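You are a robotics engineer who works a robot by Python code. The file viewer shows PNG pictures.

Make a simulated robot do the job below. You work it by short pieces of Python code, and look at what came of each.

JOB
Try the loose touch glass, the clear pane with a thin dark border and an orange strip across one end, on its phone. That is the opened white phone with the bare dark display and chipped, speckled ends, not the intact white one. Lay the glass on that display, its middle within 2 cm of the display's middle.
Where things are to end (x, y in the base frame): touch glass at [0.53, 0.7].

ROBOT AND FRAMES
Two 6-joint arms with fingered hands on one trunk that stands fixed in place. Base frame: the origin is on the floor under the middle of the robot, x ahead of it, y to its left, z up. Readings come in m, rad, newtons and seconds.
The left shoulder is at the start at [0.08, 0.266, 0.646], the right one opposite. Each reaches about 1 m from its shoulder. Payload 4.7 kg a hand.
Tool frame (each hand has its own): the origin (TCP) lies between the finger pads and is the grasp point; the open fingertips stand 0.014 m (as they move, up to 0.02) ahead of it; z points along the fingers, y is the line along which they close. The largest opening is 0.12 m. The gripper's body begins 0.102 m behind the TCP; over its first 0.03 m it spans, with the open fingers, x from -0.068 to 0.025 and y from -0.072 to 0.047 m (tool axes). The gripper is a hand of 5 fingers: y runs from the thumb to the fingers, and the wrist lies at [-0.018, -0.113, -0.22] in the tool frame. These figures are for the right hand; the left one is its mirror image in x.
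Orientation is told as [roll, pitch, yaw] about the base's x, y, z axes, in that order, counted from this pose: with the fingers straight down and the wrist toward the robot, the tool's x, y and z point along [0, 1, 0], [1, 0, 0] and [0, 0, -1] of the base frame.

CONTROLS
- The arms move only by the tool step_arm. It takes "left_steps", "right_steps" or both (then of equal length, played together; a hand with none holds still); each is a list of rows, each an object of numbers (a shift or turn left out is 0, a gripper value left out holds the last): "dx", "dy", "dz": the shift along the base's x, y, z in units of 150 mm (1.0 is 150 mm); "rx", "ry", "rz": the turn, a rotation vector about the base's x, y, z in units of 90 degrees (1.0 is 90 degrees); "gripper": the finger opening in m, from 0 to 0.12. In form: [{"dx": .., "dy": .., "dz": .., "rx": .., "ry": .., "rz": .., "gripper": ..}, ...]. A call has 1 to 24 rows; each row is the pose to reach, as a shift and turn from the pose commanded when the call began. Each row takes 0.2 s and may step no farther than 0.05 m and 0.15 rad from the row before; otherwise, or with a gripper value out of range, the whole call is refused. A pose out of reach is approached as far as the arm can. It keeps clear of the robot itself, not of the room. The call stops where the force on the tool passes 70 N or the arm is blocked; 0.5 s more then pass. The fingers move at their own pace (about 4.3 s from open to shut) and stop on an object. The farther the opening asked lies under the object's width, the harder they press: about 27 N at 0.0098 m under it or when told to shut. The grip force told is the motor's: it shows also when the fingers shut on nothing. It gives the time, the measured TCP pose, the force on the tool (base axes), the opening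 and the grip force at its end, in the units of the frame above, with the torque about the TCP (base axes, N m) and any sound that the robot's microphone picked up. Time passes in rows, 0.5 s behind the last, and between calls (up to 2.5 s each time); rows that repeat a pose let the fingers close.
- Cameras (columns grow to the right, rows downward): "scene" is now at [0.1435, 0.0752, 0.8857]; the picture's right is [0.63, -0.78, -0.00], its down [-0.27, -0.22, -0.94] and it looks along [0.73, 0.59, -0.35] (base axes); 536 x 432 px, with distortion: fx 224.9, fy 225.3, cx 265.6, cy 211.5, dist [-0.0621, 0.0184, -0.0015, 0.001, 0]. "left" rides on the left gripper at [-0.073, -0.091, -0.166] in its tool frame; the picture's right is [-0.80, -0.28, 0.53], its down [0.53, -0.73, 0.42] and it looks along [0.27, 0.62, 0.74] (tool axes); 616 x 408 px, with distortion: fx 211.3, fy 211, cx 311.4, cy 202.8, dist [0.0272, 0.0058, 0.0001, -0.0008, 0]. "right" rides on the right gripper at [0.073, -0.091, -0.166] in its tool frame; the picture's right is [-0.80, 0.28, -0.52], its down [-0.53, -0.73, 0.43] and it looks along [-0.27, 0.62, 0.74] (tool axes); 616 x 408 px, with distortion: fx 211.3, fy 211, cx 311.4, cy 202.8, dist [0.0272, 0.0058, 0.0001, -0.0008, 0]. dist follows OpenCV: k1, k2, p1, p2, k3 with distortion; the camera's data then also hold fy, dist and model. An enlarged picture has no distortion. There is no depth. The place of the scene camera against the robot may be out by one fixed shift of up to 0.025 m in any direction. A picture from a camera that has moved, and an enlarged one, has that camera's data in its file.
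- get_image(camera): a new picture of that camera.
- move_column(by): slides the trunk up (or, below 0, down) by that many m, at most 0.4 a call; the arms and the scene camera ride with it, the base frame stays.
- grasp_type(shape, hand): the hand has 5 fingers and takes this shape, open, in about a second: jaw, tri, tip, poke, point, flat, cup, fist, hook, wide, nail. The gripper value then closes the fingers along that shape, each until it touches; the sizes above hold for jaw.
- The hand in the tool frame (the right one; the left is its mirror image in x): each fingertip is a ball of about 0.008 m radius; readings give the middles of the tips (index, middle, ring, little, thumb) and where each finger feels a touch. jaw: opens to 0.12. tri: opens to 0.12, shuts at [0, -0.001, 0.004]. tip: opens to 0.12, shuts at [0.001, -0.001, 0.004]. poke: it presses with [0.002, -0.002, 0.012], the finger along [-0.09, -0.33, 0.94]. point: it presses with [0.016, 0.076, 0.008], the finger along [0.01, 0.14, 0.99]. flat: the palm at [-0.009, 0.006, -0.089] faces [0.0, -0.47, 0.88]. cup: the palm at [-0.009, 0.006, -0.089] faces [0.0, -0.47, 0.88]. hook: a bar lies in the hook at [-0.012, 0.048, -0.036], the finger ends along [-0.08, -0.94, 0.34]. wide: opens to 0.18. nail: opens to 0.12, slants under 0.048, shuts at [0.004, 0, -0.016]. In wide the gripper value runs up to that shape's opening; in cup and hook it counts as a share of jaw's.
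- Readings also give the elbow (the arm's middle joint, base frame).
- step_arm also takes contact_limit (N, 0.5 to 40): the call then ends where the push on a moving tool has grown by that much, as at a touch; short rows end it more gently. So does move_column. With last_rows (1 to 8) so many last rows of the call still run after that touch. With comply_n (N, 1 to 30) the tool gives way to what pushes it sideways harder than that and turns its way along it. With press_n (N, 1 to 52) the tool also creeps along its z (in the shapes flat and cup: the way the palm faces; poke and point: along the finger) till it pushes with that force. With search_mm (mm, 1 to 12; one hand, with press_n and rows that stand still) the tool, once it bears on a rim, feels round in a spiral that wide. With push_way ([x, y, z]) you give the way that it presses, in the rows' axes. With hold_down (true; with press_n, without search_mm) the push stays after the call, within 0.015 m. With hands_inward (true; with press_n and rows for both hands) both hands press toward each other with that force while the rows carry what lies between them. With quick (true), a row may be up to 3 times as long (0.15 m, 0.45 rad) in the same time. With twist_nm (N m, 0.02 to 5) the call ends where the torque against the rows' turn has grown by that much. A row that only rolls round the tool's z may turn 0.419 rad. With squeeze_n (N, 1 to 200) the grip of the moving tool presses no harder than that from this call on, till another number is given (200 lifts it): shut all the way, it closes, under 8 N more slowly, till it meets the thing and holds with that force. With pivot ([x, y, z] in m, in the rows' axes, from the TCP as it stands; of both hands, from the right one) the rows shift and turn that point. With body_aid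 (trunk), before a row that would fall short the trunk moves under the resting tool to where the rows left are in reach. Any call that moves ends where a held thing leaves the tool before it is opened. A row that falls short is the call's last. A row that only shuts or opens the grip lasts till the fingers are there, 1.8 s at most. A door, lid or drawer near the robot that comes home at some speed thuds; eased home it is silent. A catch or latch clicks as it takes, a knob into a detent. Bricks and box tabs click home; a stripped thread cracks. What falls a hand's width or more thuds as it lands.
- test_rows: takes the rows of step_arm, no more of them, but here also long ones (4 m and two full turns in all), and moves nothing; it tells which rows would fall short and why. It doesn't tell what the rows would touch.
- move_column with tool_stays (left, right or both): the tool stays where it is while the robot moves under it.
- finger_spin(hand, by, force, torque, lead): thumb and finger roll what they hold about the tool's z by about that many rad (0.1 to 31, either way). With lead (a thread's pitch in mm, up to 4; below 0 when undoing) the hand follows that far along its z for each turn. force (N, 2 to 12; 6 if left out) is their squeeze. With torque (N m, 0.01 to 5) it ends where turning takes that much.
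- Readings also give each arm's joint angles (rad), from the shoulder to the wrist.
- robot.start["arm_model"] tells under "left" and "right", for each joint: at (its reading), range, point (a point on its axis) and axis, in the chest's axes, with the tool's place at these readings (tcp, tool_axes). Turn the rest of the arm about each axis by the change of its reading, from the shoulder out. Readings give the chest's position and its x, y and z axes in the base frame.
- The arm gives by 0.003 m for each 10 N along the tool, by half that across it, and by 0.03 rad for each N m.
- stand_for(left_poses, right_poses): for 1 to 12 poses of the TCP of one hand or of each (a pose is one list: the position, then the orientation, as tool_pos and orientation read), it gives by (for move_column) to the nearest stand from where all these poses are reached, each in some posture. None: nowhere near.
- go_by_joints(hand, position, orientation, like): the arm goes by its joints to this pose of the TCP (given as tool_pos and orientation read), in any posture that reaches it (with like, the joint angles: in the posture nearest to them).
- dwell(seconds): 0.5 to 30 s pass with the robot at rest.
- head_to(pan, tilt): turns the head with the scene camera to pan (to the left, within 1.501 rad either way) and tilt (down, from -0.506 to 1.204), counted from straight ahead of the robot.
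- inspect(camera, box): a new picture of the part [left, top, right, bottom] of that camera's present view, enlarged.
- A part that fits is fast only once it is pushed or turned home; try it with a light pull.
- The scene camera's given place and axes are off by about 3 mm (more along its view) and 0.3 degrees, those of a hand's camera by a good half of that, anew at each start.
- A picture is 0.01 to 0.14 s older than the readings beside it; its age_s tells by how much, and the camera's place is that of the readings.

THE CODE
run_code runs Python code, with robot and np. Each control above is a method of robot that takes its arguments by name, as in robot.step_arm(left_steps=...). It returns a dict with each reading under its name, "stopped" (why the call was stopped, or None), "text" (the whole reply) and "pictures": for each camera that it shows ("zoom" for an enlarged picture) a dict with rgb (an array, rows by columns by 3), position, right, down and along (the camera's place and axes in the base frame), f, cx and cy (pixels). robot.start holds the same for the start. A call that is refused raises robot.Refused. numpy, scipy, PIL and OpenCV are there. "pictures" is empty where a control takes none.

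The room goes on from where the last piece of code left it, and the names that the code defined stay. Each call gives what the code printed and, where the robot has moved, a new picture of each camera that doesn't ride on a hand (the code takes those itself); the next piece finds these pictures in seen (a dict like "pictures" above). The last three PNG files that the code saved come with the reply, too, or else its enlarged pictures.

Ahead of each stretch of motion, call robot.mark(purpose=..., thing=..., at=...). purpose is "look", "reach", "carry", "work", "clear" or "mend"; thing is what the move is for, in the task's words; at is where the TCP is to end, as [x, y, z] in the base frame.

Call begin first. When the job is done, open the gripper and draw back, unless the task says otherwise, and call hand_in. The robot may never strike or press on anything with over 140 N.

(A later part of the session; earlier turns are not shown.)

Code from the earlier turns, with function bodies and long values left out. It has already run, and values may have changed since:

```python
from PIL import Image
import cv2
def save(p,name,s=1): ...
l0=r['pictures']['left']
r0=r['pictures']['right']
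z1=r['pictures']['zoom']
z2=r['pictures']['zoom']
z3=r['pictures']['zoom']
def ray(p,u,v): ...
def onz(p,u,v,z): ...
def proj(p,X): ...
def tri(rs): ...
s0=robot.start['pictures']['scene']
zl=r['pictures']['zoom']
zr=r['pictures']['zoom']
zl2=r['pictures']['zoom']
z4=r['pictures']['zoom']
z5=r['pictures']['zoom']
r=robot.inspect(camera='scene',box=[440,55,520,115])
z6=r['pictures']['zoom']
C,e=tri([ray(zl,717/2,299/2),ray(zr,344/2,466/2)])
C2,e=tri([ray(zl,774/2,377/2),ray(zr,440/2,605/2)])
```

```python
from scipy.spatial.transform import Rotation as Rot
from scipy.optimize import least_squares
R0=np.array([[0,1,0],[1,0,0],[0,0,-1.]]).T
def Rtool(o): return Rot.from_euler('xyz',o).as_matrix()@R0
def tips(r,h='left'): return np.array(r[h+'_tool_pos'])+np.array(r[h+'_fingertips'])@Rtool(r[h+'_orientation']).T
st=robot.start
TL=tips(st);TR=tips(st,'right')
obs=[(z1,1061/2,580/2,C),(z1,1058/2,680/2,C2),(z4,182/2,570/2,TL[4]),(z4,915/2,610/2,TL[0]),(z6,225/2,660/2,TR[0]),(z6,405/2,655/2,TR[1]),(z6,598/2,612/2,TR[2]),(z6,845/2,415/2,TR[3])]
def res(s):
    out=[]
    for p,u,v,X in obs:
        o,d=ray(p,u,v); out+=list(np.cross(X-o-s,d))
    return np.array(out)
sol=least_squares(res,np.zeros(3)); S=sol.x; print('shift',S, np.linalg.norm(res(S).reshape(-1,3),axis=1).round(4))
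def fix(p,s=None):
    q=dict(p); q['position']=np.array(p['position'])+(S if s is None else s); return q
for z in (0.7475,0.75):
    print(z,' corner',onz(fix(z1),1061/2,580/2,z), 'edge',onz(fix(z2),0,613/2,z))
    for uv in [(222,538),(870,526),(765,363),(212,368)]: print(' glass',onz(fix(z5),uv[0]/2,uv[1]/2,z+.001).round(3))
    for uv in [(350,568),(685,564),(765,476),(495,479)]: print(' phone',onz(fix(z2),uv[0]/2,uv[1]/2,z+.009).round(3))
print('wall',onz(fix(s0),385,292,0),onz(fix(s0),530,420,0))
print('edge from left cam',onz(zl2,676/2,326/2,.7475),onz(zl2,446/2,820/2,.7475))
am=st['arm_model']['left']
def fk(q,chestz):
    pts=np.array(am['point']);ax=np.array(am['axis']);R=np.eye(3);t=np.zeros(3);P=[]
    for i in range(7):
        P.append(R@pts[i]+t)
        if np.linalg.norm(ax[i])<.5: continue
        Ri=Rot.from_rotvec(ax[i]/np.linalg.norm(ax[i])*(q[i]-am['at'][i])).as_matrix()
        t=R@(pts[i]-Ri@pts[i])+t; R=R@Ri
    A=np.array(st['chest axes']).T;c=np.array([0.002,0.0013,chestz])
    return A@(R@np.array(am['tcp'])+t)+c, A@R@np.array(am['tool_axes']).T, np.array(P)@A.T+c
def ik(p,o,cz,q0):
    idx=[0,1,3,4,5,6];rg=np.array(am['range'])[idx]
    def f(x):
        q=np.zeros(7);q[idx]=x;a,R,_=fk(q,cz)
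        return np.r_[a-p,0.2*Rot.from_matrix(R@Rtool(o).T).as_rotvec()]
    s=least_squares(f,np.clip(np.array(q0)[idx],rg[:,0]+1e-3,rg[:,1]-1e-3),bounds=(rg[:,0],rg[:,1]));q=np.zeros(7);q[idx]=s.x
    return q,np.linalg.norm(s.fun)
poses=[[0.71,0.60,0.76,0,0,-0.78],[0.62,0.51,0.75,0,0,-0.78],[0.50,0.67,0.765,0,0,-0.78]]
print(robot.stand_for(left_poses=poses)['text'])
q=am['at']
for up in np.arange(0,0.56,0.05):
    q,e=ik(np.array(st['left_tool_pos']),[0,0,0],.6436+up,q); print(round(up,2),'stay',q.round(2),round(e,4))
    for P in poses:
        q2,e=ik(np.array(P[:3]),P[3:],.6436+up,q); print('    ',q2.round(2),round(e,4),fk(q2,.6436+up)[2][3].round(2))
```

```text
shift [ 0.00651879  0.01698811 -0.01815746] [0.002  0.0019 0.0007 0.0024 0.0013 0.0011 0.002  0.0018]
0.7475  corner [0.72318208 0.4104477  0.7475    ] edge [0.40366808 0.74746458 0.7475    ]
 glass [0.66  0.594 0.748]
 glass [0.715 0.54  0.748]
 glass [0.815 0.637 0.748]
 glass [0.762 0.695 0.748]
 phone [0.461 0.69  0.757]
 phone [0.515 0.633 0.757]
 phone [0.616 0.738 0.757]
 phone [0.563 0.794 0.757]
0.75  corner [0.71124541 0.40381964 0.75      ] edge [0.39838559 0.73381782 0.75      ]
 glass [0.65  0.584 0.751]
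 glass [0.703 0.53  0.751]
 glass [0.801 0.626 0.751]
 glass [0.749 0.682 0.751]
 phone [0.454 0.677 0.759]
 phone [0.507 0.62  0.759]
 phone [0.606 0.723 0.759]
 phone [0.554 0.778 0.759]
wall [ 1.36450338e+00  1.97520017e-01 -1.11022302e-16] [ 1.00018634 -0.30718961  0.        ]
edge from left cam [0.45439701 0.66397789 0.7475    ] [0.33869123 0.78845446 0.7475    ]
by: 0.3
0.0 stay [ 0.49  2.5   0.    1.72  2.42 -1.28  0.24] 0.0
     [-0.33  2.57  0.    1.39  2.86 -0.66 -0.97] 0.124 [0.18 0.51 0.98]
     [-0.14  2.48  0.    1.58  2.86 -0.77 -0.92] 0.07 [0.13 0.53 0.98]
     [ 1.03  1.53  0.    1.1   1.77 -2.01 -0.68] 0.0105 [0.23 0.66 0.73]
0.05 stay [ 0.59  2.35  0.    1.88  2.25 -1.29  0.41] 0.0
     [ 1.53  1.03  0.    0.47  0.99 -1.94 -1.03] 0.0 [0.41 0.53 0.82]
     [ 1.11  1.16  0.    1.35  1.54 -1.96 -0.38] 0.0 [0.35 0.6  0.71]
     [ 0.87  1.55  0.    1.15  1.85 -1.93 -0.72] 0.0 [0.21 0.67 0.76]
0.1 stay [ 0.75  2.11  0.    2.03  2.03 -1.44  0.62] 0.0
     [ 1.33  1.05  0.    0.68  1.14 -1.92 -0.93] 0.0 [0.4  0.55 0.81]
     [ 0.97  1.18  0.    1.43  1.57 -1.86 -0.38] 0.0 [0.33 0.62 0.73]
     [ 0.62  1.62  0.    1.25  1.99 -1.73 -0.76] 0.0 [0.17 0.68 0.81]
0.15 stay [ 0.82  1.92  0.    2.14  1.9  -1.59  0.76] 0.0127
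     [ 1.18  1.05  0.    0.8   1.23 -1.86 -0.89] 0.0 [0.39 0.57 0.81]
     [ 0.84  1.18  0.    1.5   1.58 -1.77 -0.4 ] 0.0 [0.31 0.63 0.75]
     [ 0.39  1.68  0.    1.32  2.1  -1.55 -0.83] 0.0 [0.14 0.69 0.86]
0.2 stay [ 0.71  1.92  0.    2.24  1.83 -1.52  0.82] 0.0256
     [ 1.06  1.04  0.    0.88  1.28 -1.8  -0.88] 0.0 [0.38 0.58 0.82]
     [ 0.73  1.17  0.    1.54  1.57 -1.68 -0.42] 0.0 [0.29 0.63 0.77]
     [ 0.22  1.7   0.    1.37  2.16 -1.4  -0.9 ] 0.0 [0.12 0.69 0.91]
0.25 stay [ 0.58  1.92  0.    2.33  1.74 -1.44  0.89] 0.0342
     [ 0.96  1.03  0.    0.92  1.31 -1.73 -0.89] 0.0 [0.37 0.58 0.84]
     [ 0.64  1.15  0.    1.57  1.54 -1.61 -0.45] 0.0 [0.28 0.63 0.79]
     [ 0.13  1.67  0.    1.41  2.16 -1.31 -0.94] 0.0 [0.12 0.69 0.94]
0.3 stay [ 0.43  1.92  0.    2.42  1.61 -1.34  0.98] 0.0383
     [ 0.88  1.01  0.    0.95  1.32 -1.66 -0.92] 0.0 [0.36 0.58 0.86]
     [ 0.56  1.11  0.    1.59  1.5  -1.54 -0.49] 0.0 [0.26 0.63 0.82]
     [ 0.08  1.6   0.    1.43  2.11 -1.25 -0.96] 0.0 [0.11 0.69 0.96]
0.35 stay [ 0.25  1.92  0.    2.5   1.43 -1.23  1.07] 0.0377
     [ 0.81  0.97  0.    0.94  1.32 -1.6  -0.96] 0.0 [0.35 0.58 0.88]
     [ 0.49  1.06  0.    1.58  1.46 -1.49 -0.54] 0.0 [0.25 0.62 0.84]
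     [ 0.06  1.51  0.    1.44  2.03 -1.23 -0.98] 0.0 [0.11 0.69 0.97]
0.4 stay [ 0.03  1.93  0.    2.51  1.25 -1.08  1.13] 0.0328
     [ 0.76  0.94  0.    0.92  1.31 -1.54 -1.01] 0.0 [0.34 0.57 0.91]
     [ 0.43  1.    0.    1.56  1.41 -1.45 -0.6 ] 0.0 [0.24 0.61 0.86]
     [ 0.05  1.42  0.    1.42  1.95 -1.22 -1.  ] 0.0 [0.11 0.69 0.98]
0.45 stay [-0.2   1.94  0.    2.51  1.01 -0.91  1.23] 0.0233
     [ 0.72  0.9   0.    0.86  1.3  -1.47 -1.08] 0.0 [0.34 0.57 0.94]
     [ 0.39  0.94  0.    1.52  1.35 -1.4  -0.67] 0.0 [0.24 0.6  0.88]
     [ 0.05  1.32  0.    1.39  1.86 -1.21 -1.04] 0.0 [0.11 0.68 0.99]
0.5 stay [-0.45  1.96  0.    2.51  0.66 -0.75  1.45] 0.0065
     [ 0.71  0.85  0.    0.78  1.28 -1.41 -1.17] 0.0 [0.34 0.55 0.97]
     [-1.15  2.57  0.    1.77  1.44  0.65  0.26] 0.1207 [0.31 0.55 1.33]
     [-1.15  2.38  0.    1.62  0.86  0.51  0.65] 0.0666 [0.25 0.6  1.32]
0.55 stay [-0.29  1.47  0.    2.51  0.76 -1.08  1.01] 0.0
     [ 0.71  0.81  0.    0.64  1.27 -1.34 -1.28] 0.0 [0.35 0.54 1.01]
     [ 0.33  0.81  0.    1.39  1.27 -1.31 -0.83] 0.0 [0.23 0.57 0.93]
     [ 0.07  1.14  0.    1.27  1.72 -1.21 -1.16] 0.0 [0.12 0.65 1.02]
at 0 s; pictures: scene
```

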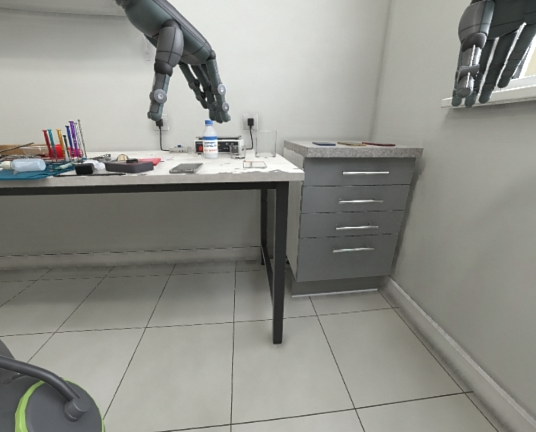

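```python
robot.mark(purpose='reach',thing='touch glass',at=[0.397,0.451,1.189])
r=robot.move_column(by=0.3); print(r['text']); last=r
s1=robot.get_image(camera='scene')['pictures']['scene']; save(s1,'a.png',2)
print({k:v for k,v in s1.items() if k!='rgb'})
def zoom(cam,X,w,name=None,s=2):
    p=robot.get_image(camera=cam)['pictures'][cam]
    if cam=='scene': p=fix(p)
    u,v=proj(p,np.array(X,float))[0]; H,W=p['rgb'].shape[:2]; h=w*H/W
    u=np.clip(u,w/2,W-w/2); v=np.clip(v,h/2,H-h/2)
    z=robot.inspect(camera=cam,box=[int(u-w/2),int(v-h/2),int(u+w/2),int(v+h/2)])['pictures']['zoom']
    if name: save(z,name,s)
    return z
zg=zoom('scene',[0.71,0.57,0.75],85,'b.png'); zp=zoom('scene',[0.53,0.70,0.755],85,'c.png')
```

```text
t: 1.3
left_tool_pos: [0.3981, 0.4512, 0.9141]
left_orientation: [-0.004, 0.004, -0.002]
left_wrist_force: [-0.3, -0.4, -0.1]
left_ft_torque: [-0.02, 0.01, -0.02]
left_width: 0.1196
left_gripper_force: 0.0
left_shape: jaw
left_fingertips: [[-0.0072, 0.0677, 0.0043], [0.0126, 0.0678, 0.0054], [0.0325, 0.0688, 0.0008], [0.0515, 0.0674, -0.0213], [-0.0003, -0.0687, 0.0026]]
left_joint angles: [0.494, 2.51, 0.0, 1.717, 2.431, -1.29, 0.237]
left_elbow: [-0.0098, 0.521, 0.9993]
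right_tool_pos: [0.682, 0.0873, 0.9487]
right_orientation: [-0.005, 0.005, 0.001]
right_wrist_force: [0.4, -0.1, 1.2]
right_ft_torque: [0.02, 0.02, -0.01]
right_width: 0.1199
right_gripper_force: 0.1
right_shape: jaw
right_fingertips: [[0.0068, 0.0683, 0.0039], [-0.0127, 0.0682, 0.0052], [-0.0327, 0.0689, -0.0001], [-0.0511, 0.0668, -0.022], [-0.0007, -0.069, 0.0031]]
right_joint angles: [2.183, 0.063, 0.0, 0.538, 0.241, -1.988, 0.524]
right_elbow: [0.4117, -0.084, 0.9218]
trunk travel left (down, up): [-0.144, 0.796]
chest position: [0.0028, 0.0029, 0.6675]
chest axes: [[1.0, -0.0001, -0.0039], [0.0, 1.0, -0.003], [0.0039, 0.003, 1.0]]
head pan, tilt: [0.677, 0.354]
stops so far: 1
stopped: the arm was blocked (arm near the robot's body); the commanded pose is now the measured one
{'position': array([0.1446, 0.0759, 0.9096]), 'right': array([ 6.268e-01, -7.792e-01, -1.000e-04]), 'down': array([-0.2736, -0.2199, -0.9364]), 'along': array([ 0.7295,  0.587 , -0.351 ]), 'f': 224.9, 'cx': 265.6, 'cy': 211.5, 'fy': 225.3, 'dist': array([-0.0621,  0.0184, -0.0015,  0.001 ,  0.    ]), 'model': 'radial', 'age_s': 0.079}
at 1 s; pictures: scene, a.png, b.png, c.png
```

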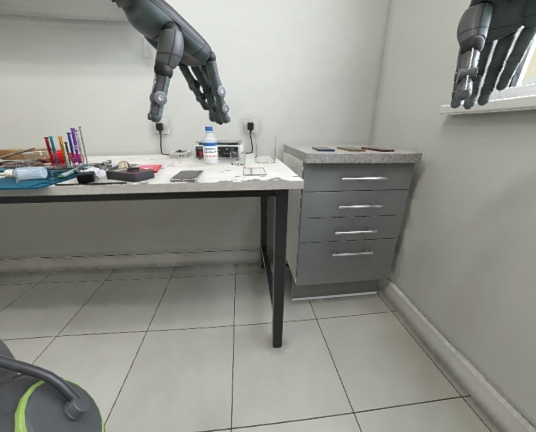

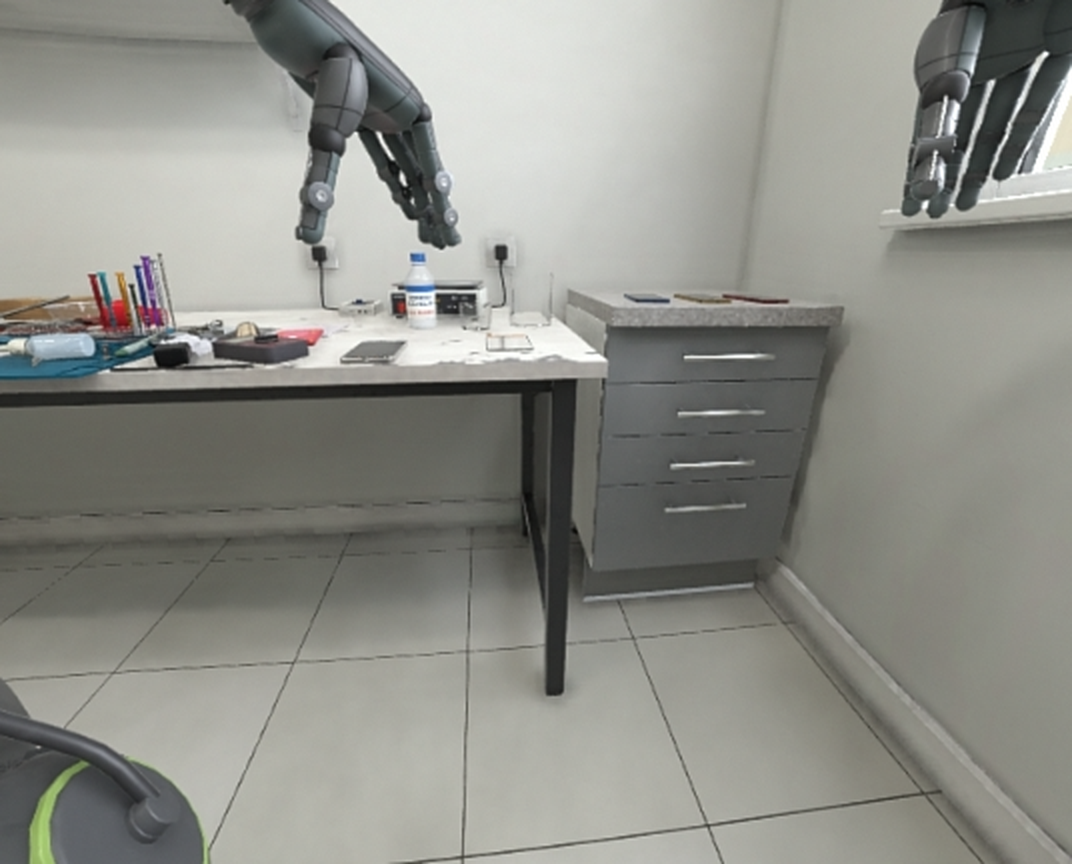

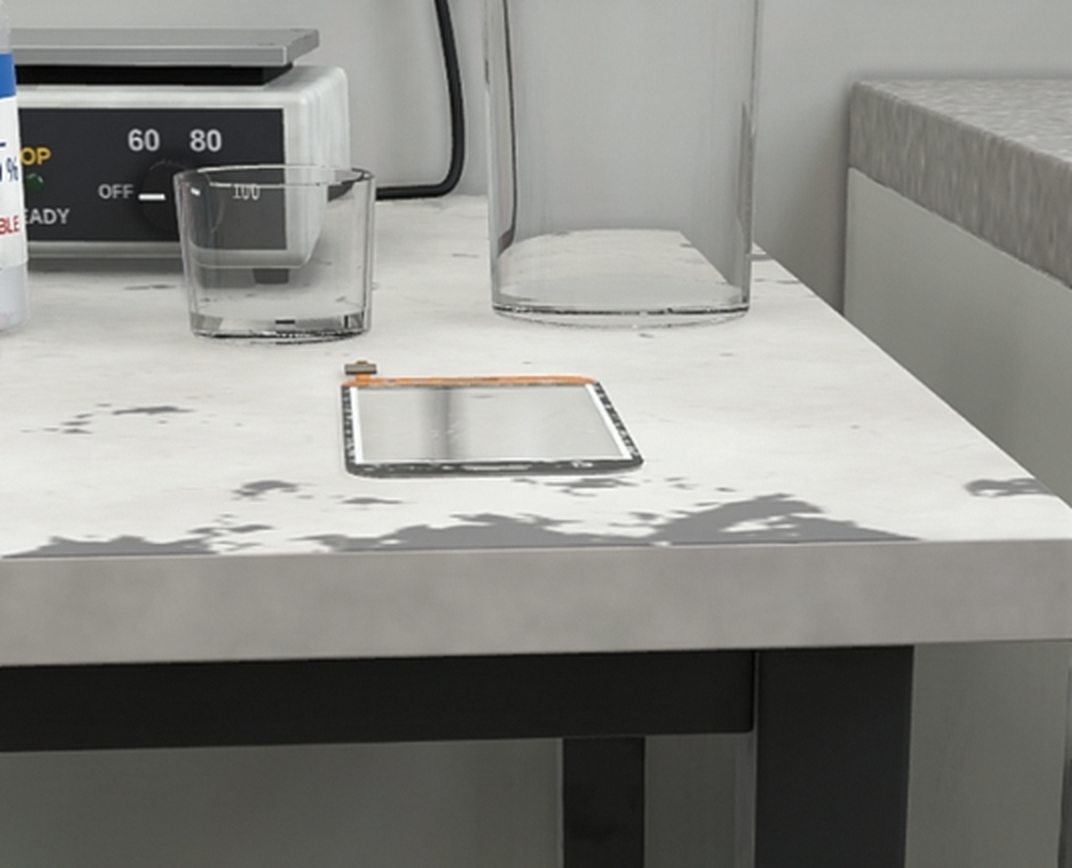

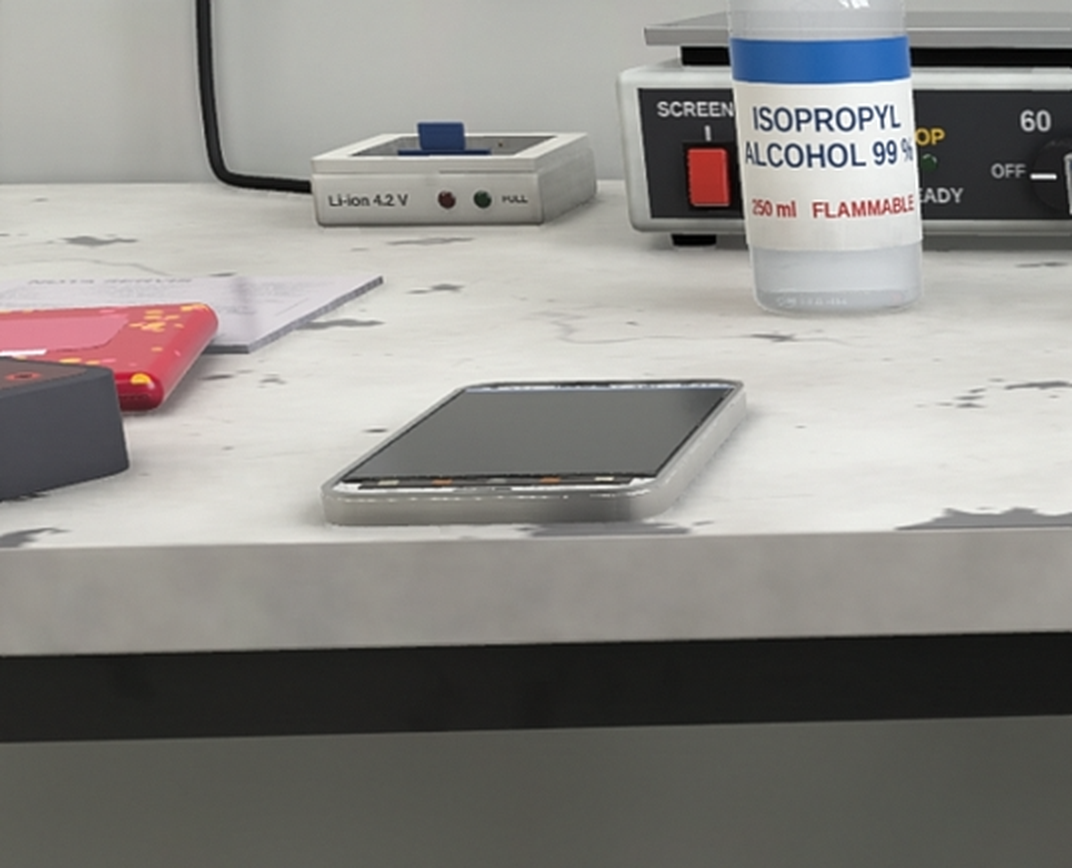

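```python
for h in ('left','right'):
    for name,row in [('still',{'dx':0}),('up',{'dz':0.15}),('down',{'dz':-0.15}),('fwd',{'dx':0.15}),('back',{'dx':-0.15}),('left',{'dy':0.15}),('right',{'dy':-0.15})]:
        try:
            t=robot.test_rows(**{h+'_steps':[row]}); print(h,name,t['text'])
        except Exception as e: print(h,name,'EXC',e)
print({k:v for k,v in t.items()})
import inspect as I
for m in ('move_column','step_arm','test_rows','grasp_type'):
    try: print(m,I.signature(getattr(robot,m)),getattr(robot,m).__doc__)
    except Exception as e: print(e)
```

```text
left still every row is in reach
left fingertips at the last pose, as now bent (base frame): [[0.464, 0.443, 0.912], [0.464, 0.463, 0.911], [0.465, 0.483, 0.916], [0.463, 0.501, 0.938], [0.327, 0.45, 0.913]]
left up every row is in reach
left fingertips at the last pose, as now bent (base frame): [[0.464, 0.443, 0.934], [0.464, 0.463, 0.933], [0.465, 0.483, 0.938], [0.463, 0.501, 0.96], [0.327, 0.45, 0.935]]
left down every row is in reach
left fingertips at the last pose, as now bent (base frame): [[0.464, 0.443, 0.889], [0.464, 0.463, 0.888], [0.465, 0.483, 0.893], [0.463, 0.501, 0.915], [0.327, 0.45, 0.89]]
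left fwd every row is in reach
left fingertips at the last pose, as now bent (base frame): [[0.487, 0.443, 0.912], [0.487, 0.463, 0.911], [0.488, 0.483, 0.916], [0.486, 0.501, 0.938], [0.35, 0.45, 0.913]]
left back every row is in reach
left fingertips at the last pose, as now bent (base frame): [[0.442, 0.443, 0.912], [0.442, 0.463, 0.911], [0.443, 0.483, 0.916], [0.441, 0.501, 0.938], [0.305, 0.45, 0.913]]
left left every row is in reach
left fingertips at the last pose, as now bent (base frame): [[0.464, 0.466, 0.912], [0.464, 0.486, 0.911], [0.465, 0.506, 0.916], [0.463, 0.524, 0.938], [0.327, 0.473, 0.913]]
left right every row is in reach
left fingertips at the last pose, as now bent (base frame): [[0.464, 0.421, 0.912], [0.464, 0.441, 0.911], [0.465, 0.461, 0.916], [0.463, 0.479, 0.938], [0.327, 0.428, 0.913]]
right still every row is in reach
right fingertips at the last pose, as now bent (base frame): [[0.748, 0.093, 0.946], [0.748, 0.073, 0.945], [0.749, 0.053, 0.95], [0.747, 0.035, 0.972], [0.611, 0.086, 0.947]]
right up right hand would fall short: row 1 (row 1: the arm would meet the robot's body; short by 0.019 m and 0.0 rad; no clear posture reaches the last pose from here; it does with the tool turned by [0.524, 0.0, 0.0] rad about the base axes; with body_aid the robot looks for a place from which the rows are in reach)
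right fingertips at the last pose, as now bent (base frame): [[0.748, 0.093, 0.968], [0.748, 0.073, 0.967], [0.749, 0.053, 0.972], [0.747, 0.035, 0.994], [0.611, 0.086, 0.969]]
right down right hand would fall short: row 1 (row 1: joint 5 at its end (1 is at the shoulder); short by 0.012 m and 0.0 rad; no clear posture reaches the last pose from here; it does with the tool turned by [0.524, 0.0, 0.0] rad about the base axes; with body_aid the robot looks for a place from which the rows are in reach)
right fingertips at the last pose, as now bent (base frame): [[0.748, 0.093, 0.923], [0.748, 0.073, 0.922], [0.749, 0.053, 0.927], [0.747, 0.035, 0.949], [0.611, 0.086, 0.924]]
right fwd right hand would fall short: row 1 (row 1: the arm would meet the robot's body; short by 0.017 m and 0.0 rad; the last pose is in reach with the trunk moved by 0.05 m; with body_aid the robot looks for a place from which the rows are in reach)
right fingertips at the last pose, as now bent (base frame): [[0.771, 0.093, 0.946], [0.771, 0.073, 0.945], [0.772, 0.053, 0.95], [0.77, 0.035, 0.972], [0.634, 0.086, 0.947]]
right back right hand would fall short: row 1 (row 1: joint 5 at its end (1 is at the shoulder); short by 0.016 m and 0.0 rad; no clear posture reaches the last pose from here; with body_aid the robot looks for a place from which the rows are in reach)
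right fingertips at the last pose, as now bent (base frame): [[0.726, 0.093, 0.946], [0.726, 0.073, 0.945], [0.727, 0.053, 0.95], [0.725, 0.035, 0.972], [0.589, 0.086, 0.947]]
right left right hand would fall short: row 1 (row 1: the arm would meet the robot's body; short by 0.02 m and 0.0 rad; no clear posture reaches the last pose from here; it does with the tool turned by [0.524, 0.0, 0.0] rad about the base axes; with body_aid the robot looks for a place from which the rows are in reach)
right fingertips at the last pose, as now bent (base frame): [[0.748, 0.115, 0.946], [0.748, 0.095, 0.945], [0.749, 0.075, 0.95], [0.747, 0.057, 0.972], [0.611, 0.108, 0.947]]
right right right hand would fall short: row 1 (row 1: joint 5 at its end (1 is at the shoulder); short by 0.01 m and 0.0 rad; no clear posture reaches the last pose from here; it does with the tool turned by [0.524, 0.0, 0.0] rad about the base axes; with body_aid the robot looks for a place from which the rows are in reach)
right fingertips at the last pose, as now bent (base frame): [[0.748, 0.07, 0.946], [0.748, 0.05, 0.945], [0.749, 0.03, 0.95], [0.747, 0.012, 0.972], [0.611, 0.063, 0.947]]
{'stopped': None, 'text': 'right hand would fall short: row 1 (row 1: joint 5 at its end (1 is at the shoulder); short by 0.01 m and 0.0 rad; no clear posture reaches the last pose from here; it does with the tool turned by [0.524, 0.0, 0.0] rad about the base axes; with body_aid the robot looks for a place from which the rows are in reach)\nright fingertips at the last pose, as now bent (base frame): [[0.748, 0.07, 0.946], [0.748, 0.05, 0.945], [0.749, 0.03, 0.95], [0.747, 0.012, 0.972], [0.611, 0.063, 0.947]]', 'right hand would fall short': 'row 1 (row 1: joint 5 at its end (1 is at the shoulder); short by 0.01 m and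 0.0 rad; no clear posture reaches the last pose from here; it does with the tool turned by [0.524, 0.0, 0.0] rad about the base axes; with body_aid the robot looks for a place from which the rows are in reach)', 'right fingertips at the last pose, as now bent (base frame)': [[0.748, 0.07, 0.946], [0.748, 0.05, 0.945], [0.749, 0.03, 0.95], [0.747, 0.012, 0.972], [0.611, 0.063, 0.947]], 'pictures': {}}
move_column (**given) None
step_arm (**given) None
test_rows (**given) None
grasp_type (**given) None
at 1 s; pictures: scene
```

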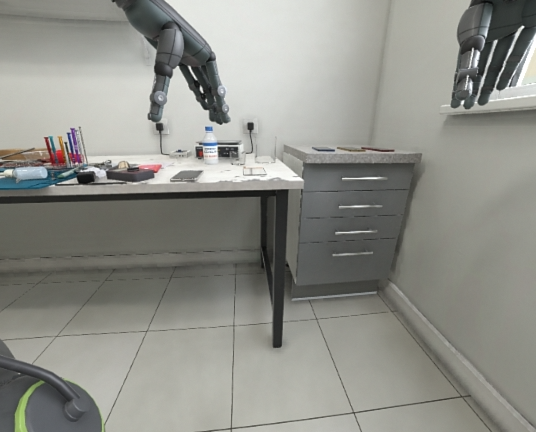

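```python
for row in [dict(dy=-0.05/.15,dz=-0.03/.15,ry=-0.2/1.5708),dict(dy=-0.04/.15,dz=-0.02/.15,rx=0.15/1.5708,ry=-0.15/1.5708),dict(dy=-0.03/.15,ry=-0.15/1.5708)]:
    rows=[{k:v*s for k,v in row.items()} for s in (0.25,0.75,1)]
    print(row,robot.test_rows(right_steps=rows)['text'])
```

```text
{'dy': -0.33333333333333337, 'dz': -0.2, 'ry': -0.12732365673542145} right hand would fall short: row 1, 2, 3 (row 1: joint 5 at its end (1 is at the shoulder); short by 0.01 m and 0.035 rad; the last pose is in reach with the trunk moved by -0.1 m; with body_aid the robot looks for a place from which the rows are in reach)
right fingertips at the last pose, as now bent (base frame): [[0.748, 0.043, 0.929], [0.748, 0.023, 0.928], [0.748, 0.003, 0.934], [0.741, -0.015, 0.955], [0.613, 0.036, 0.903]]
{'dy': -0.26666666666666666, 'dz': -0.13333333333333333, 'rx': 0.09549274255156608, 'ry': -0.09549274255156608} right hand would fall short: row 1, 2, 3 (row 1: joint 5 at its end (1 is at the shoulder); short by 0.007 m and 0.035 rad; the last pose is in reach with the trunk moved by -0.1 m; with body_aid the robot looks for a place from which the rows are in reach)
right fingertips at the last pose, as now bent (base frame): [[0.748, 0.053, 0.937], [0.748, 0.033, 0.933], [0.749, 0.012, 0.935], [0.744, -0.009, 0.954], [0.612, 0.047, 0.917]]
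{'dy': -0.2, 'ry': -0.09549274255156608} right hand would fall short: row 2, 3 (row 2: joint 5 at its end (1 is at the shoulder); short by 0.017 m and 0.087 rad; the last pose is in reach with the trunk moved by -0.05 m; with body_aid the robot looks for a place from which the rows are in reach)
right fingertips at the last pose, as now bent (base frame): [[0.748, 0.063, 0.956], [0.748, 0.043, 0.955], [0.748, 0.023, 0.96], [0.743, 0.005, 0.982], [0.612, 0.056, 0.937]]
at 1 s; pictures: scene
```

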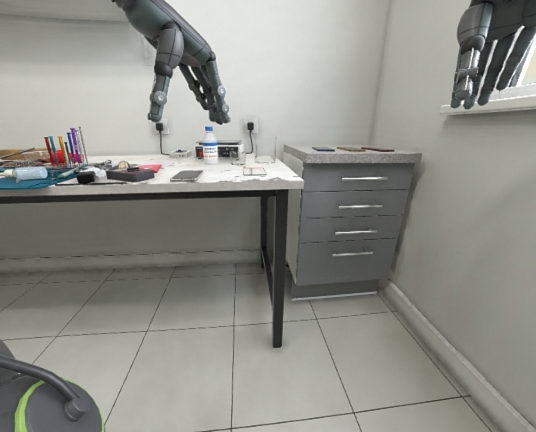

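```python
def fkh(h,q,r):
    a=st['arm_model'][h]
    pts=np.array(a['point']);ax=np.array(a['axis']);R=np.eye(3);t=np.zeros(3);P=[]
    for i in range(7):
        P.append(R@pts[i]+t)
        if np.linalg.norm(ax[i])<.5: continue
        Ri=Rot.from_rotvec(ax[i]/np.linalg.norm(ax[i])*(q[i]-a['at'][i])).as_matrix()
        t=R@(pts[i]-Ri@pts[i])+t; R=R@Ri
    A=np.array(r['chest axes']).T;c=np.array(r['chest position'])
    return A@(R@np.array(a['tcp'])+t)+c, A@R@np.array(a['tool_axes']).T, np.array(P)@A.T+c
def mkrow(d,rv=(0,0,0),g=None):
    row=dict(dx=float(d[0]/.15),dy=float(d[1]/.15),dz=float(d[2]/.15),rx=float(rv[0]/(np.pi/2)),ry=float(rv[1]/(np.pi/2)),rz=float(rv[2]/(np.pi/2)))
    if g is not None: row['gripper']=float(g)
    return row
q0=np.array(last['right_joint angles']); dq=np.array([-0.07,0.10,0,0.03,0,0.08,0])
p0,Ra,_=fkh('right',q0,last); rowsR=[]
for s in (0.25,0.75,1):
    p,R,P=fkh('right',q0+s*dq,last); rv=Rot.from_matrix(R@Ra.T).as_rotvec(); rowsR.append(mkrow(p-p0,rv)); print((p-p0).round(3),rv.round(3),P[3].round(3))
pR=np.array(last['right_tool_pos'])+p-p0
print(robot.test_rows(right_steps=rowsR)['text'])
```

```text
[ 0.014 -0.015  0.002] [ 0.023 -0.014 -0.016] [ 0.417 -0.092  0.923]
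[ 0.042 -0.048  0.006] [ 0.068 -0.042 -0.05 ] [ 0.43  -0.115  0.92 ]
[ 0.055 -0.064  0.007] [ 0.088 -0.057 -0.067] [ 0.436 -0.127  0.918]
every row is in reach
right fingertips at the last pose, as now bent (base frame): [[0.803, 0.024, 0.957], [0.802, 0.004, 0.955], [0.802, -0.016, 0.958], [0.797, -0.036, 0.978], [0.666, 0.026, 0.951]]
at 1 s; pictures: scene
```

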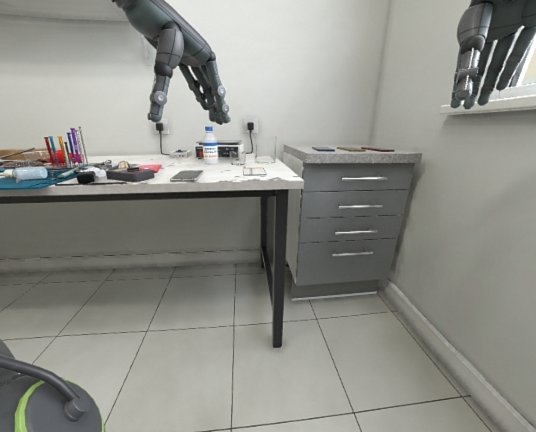

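```python
robot.mark(purpose='mend',thing='idle right arm, eased away from the body so the trunk can rise',at=[float(x) for x in pR])
r=robot.step_arm(right_steps=rowsR); print(r['stopped'],r['right_joint angles'])
if not r['stopped']:
    robot.mark(purpose='reach',thing='touch glass',at=[0.398,0.451,1.19])
    r=robot.move_column(by=0.276)
print(r['text']); last=r
s1=robot.get_image(camera='scene')['pictures']['scene']; save(s1,'a.png',2)
print({k:v for k,v in s1.items() if k!='rgb'})
zg2=zoom('scene',[0.71,0.57,0.75],85,'b.png'); zp2=zoom('scene',[0.53,0.70,0.755],85,'c.png')
```

```text
None [2.115, 0.162, 0.0, 0.569, 0.239, -1.911, 0.524]
t: 7.0
left_tool_pos: [0.398, 0.4522, 1.1904]
left_orientation: [-0.002, 0.003, -0.002]
left_wrist_force: [0.1, -0.6, 0.5]
left_ft_torque: [0.0, 0.01, 0.01]
left_width: 0.1196
left_gripper_force: 0.0
left_shape: jaw
left_fingertips: [[-0.0072, 0.0677, 0.0043], [0.0126, 0.0678, 0.0054], [0.0325, 0.0688, 0.0008], [0.0515, 0.0674, -0.0213], [-0.0003, -0.0687, 0.0026]]
left_joint angles: [0.496, 2.51, 0.0, 1.719, 2.429, -1.29, 0.241]
left_elbow: [-0.0157, 0.522, 1.2758]
right_tool_pos: [0.7359, 0.0216, 1.233]
right_orientation: [0.086, -0.049, -0.067]
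right_wrist_force: [-0.2, 0.4, -0.1]
right_ft_torque: [-0.01, -0.05, -0.02]
right_width: 0.1199
right_gripper_force: 0.0
right_shape: jaw
right_fingertips: [[0.0068, 0.0683, 0.0039], [-0.0127, 0.0682, 0.0052], [-0.0327, 0.0689, -0.0001], [-0.0511, 0.0668, -0.022], [-0.0007, -0.069, 0.0031]]
right_joint angles: [2.114, 0.164, 0.0, 0.572, 0.241, -1.913, 0.524]
right_elbow: [0.4334, -0.1276, 1.1942]
trunk travel left (down, up): [-0.42, 0.52]
chest position: [0.0028, 0.0028, 0.9436]
chest axes: [[1.0, 0.0, -0.0032], [0.0, 1.0, -0.002], [0.0032, 0.002, 1.0]]
head pan, tilt: [0.677, 0.354]
stops so far: 1
{'position': array([0.1446, 0.0755, 1.1858]), 'right': array([ 6.269e-01, -7.791e-01, -4.000e-04]), 'down': array([-0.2727, -0.219 , -0.9368]), 'along': array([ 0.7298,  0.5874, -0.3497]), 'f': 224.9, 'cx': 265.6, 'cy': 211.5, 'fy': 225.3, 'dist': array([-0.0621,  0.0184, -0.0015,  0.001 ,  0.    ]), 'model': 'radial', 'age_s': 0.091}
at 7 s; pictures: scene, a.png, b.png, c.png
```

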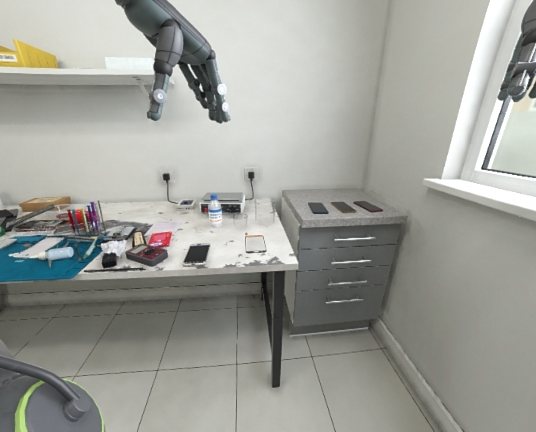

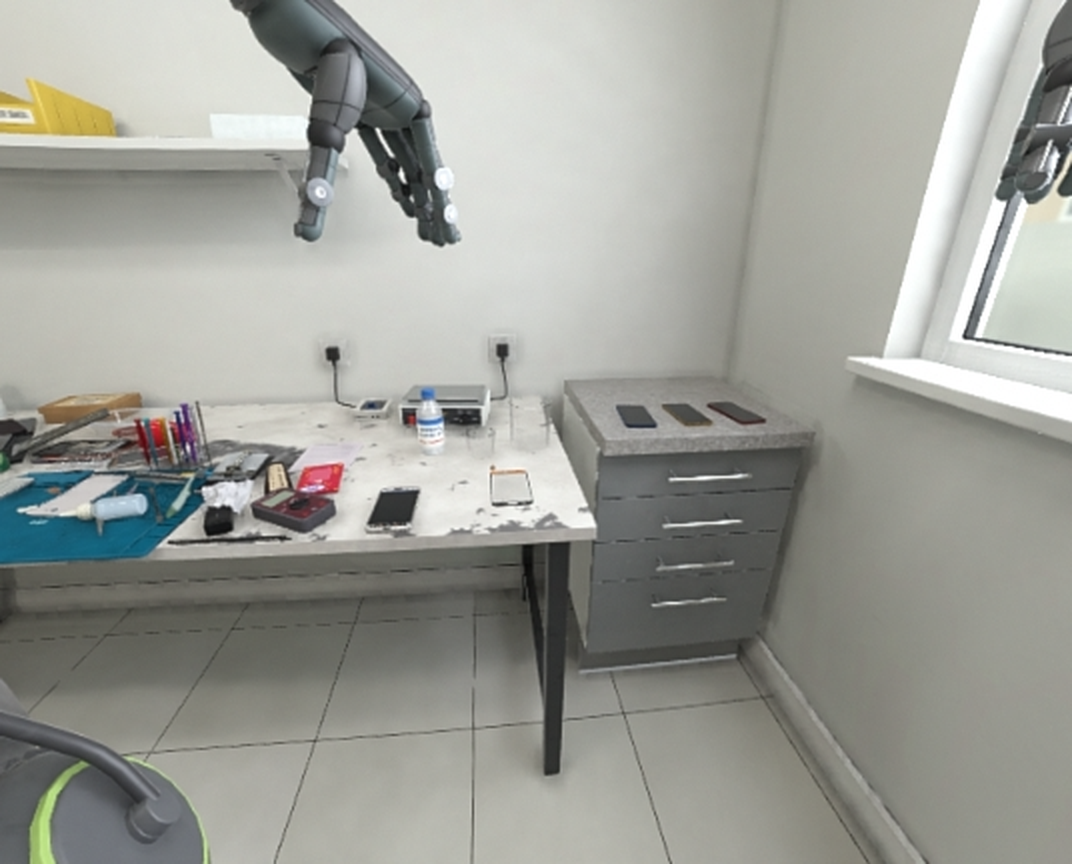

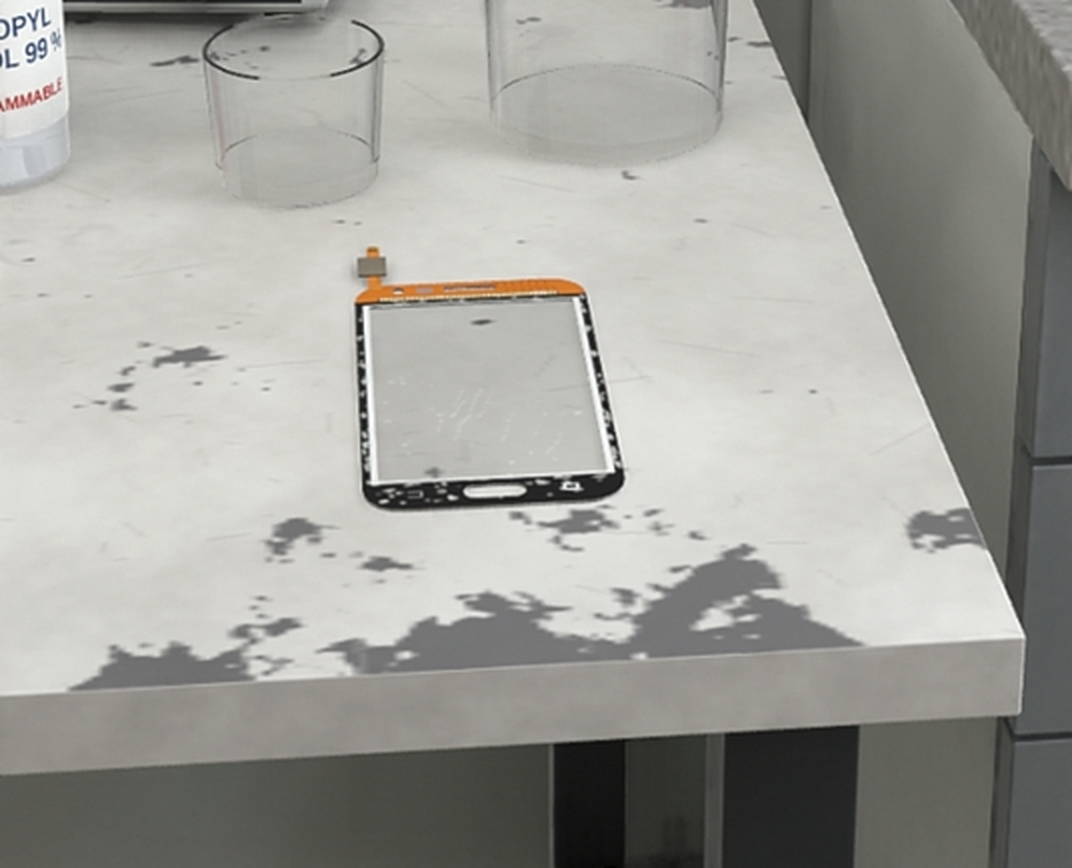

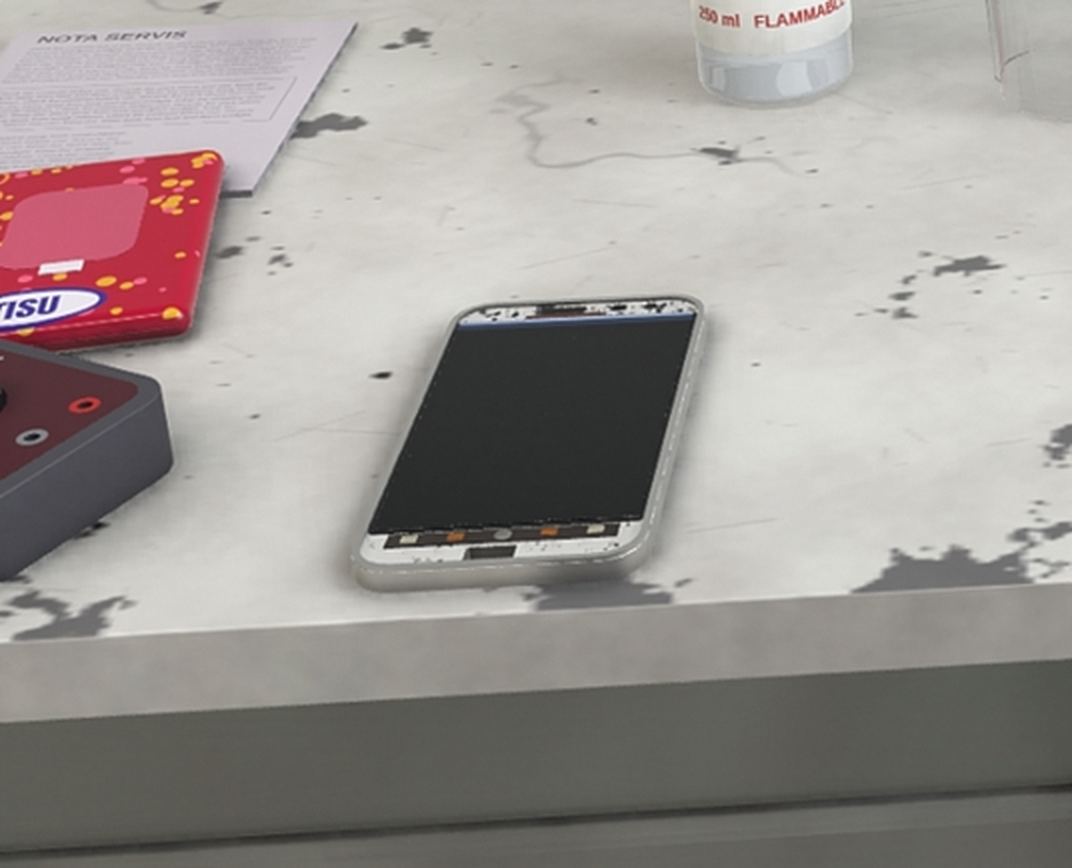

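```python
ZT=0.75
print('corner tri',tri([ray(fix(z1),1061/2,580/2),ray(fix(zg2),1025/2,636/2)]))
A=onz(fix(zg2),1025/2,636/2,ZT);B=onz(fix(zp2),0,643/2,ZT);print(A,B,onz(fix(zg2),0,695/2,ZT))
U=(A-B)/np.linalg.norm(A-B);V=np.array([-U[1],U[0],0]);O=A.copy();O[2]=0
print('U',U,'V',V,'yaw',np.arctan2(U[1],U[0]))
def W(u,v,z): return O+u*U+v*V+np.array([0,0,z])
def T(X): 
    X=np.array(X)-O; return np.stack([X@U,X@V,X[...,2]],-1)
def rect(p,u0,u1,v0,v1,z,name,res=0.00025,grid=0.01):
    us=np.arange(u0,u1,res);vs=np.arange(v1,v0,-res)
    uu,vv=np.meshgrid(us,vs);X=O+uu[...,None]*U+vv[...,None]*V+np.array([0,0,z])
    D=X-p['position'];x=D@p['right']/(D@p['along']);y=D@p['down']/(D@p['along'])
    if p.get('dist') is not None:
        k1,k2,p1,p2,_=p['dist'];r2=x*x+y*y;k=1+k1*r2+k2*r2*r2
        x,y=x*k+2*p1*x*y+p2*(r2+2*x*x),y*k+p1*(r2+2*y*y)+2*p2*x*y
    im=cv2.remap(np.asarray(p['rgb']).astype(np.uint8),(x*p['f']+p['cx']).astype(np.float32),(y*p.get('fy',p['f'])+p['cy']).astype(np.float32),cv2.INTER_CUBIC)
    ov=im.copy()
    for u in np.arange(np.ceil(u0/grid)*grid,u1,grid):
        c=int(round((u-u0)/res));cv2.line(ov,(c,0),(c,len(vs)),(0,160,255),1);cv2.putText(im,'%d'%round(u*1000),(c+1,12),0,.38,(255,0,0),1)
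    for v in np.arange(np.ceil(v0/grid)*grid,v1,grid):
        c=int(round((v1-v)/res));cv2.line(ov,(0,c),(len(us),c),(0,160,255),1);cv2.putText(im,'%d'%round(v*1000),(1,c-2),0,.38,(255,0,0),1)
    Image.fromarray(cv2.addWeighted(im,.75,ov,.25,0)).save(name)
rect(fix(zg2),-0.24,0.01,-0.02,0.28,ZT+.001,'a.png')
rect(fix(zp2),-0.45,-0.23,-0.02,0.19,ZT+.009,'b.png')
zz=robot.inspect(camera='scene',box=[0,190,130,290])['pictures']['zoom'];save(zz,'c.png',2)
print(T([0.53,0.70,0.76]), 'cup',T(onz(fix(zg2),300/2,208/2,ZT)),'beaker',T(onz(fix(zg2),610/2,165/2,ZT)))
```

```text
corner tri (array([0.71037199, 0.40372612, 0.75014926]), [np.float64(0.0003422454111306304), np.float64(0.00034224541113069364)])
[0.71040736 0.40413762 0.75      ] [0.38779494 0.73183771 0.75      ] [0.52467391 0.59306475 0.75      ]
U [ 0.70155332 -0.71261697  0.        ] V [0.71261697 0.70155332 0.        ] yaw -0.7932214270857619
[-0.33740193  0.07900189  0.76      ] cup [-0.19043612  0.28573592  0.75      ] beaker [-0.07857147  0.31146005  0.75      ]
at 7 s; pictures: a.png, b.png, c.png
```

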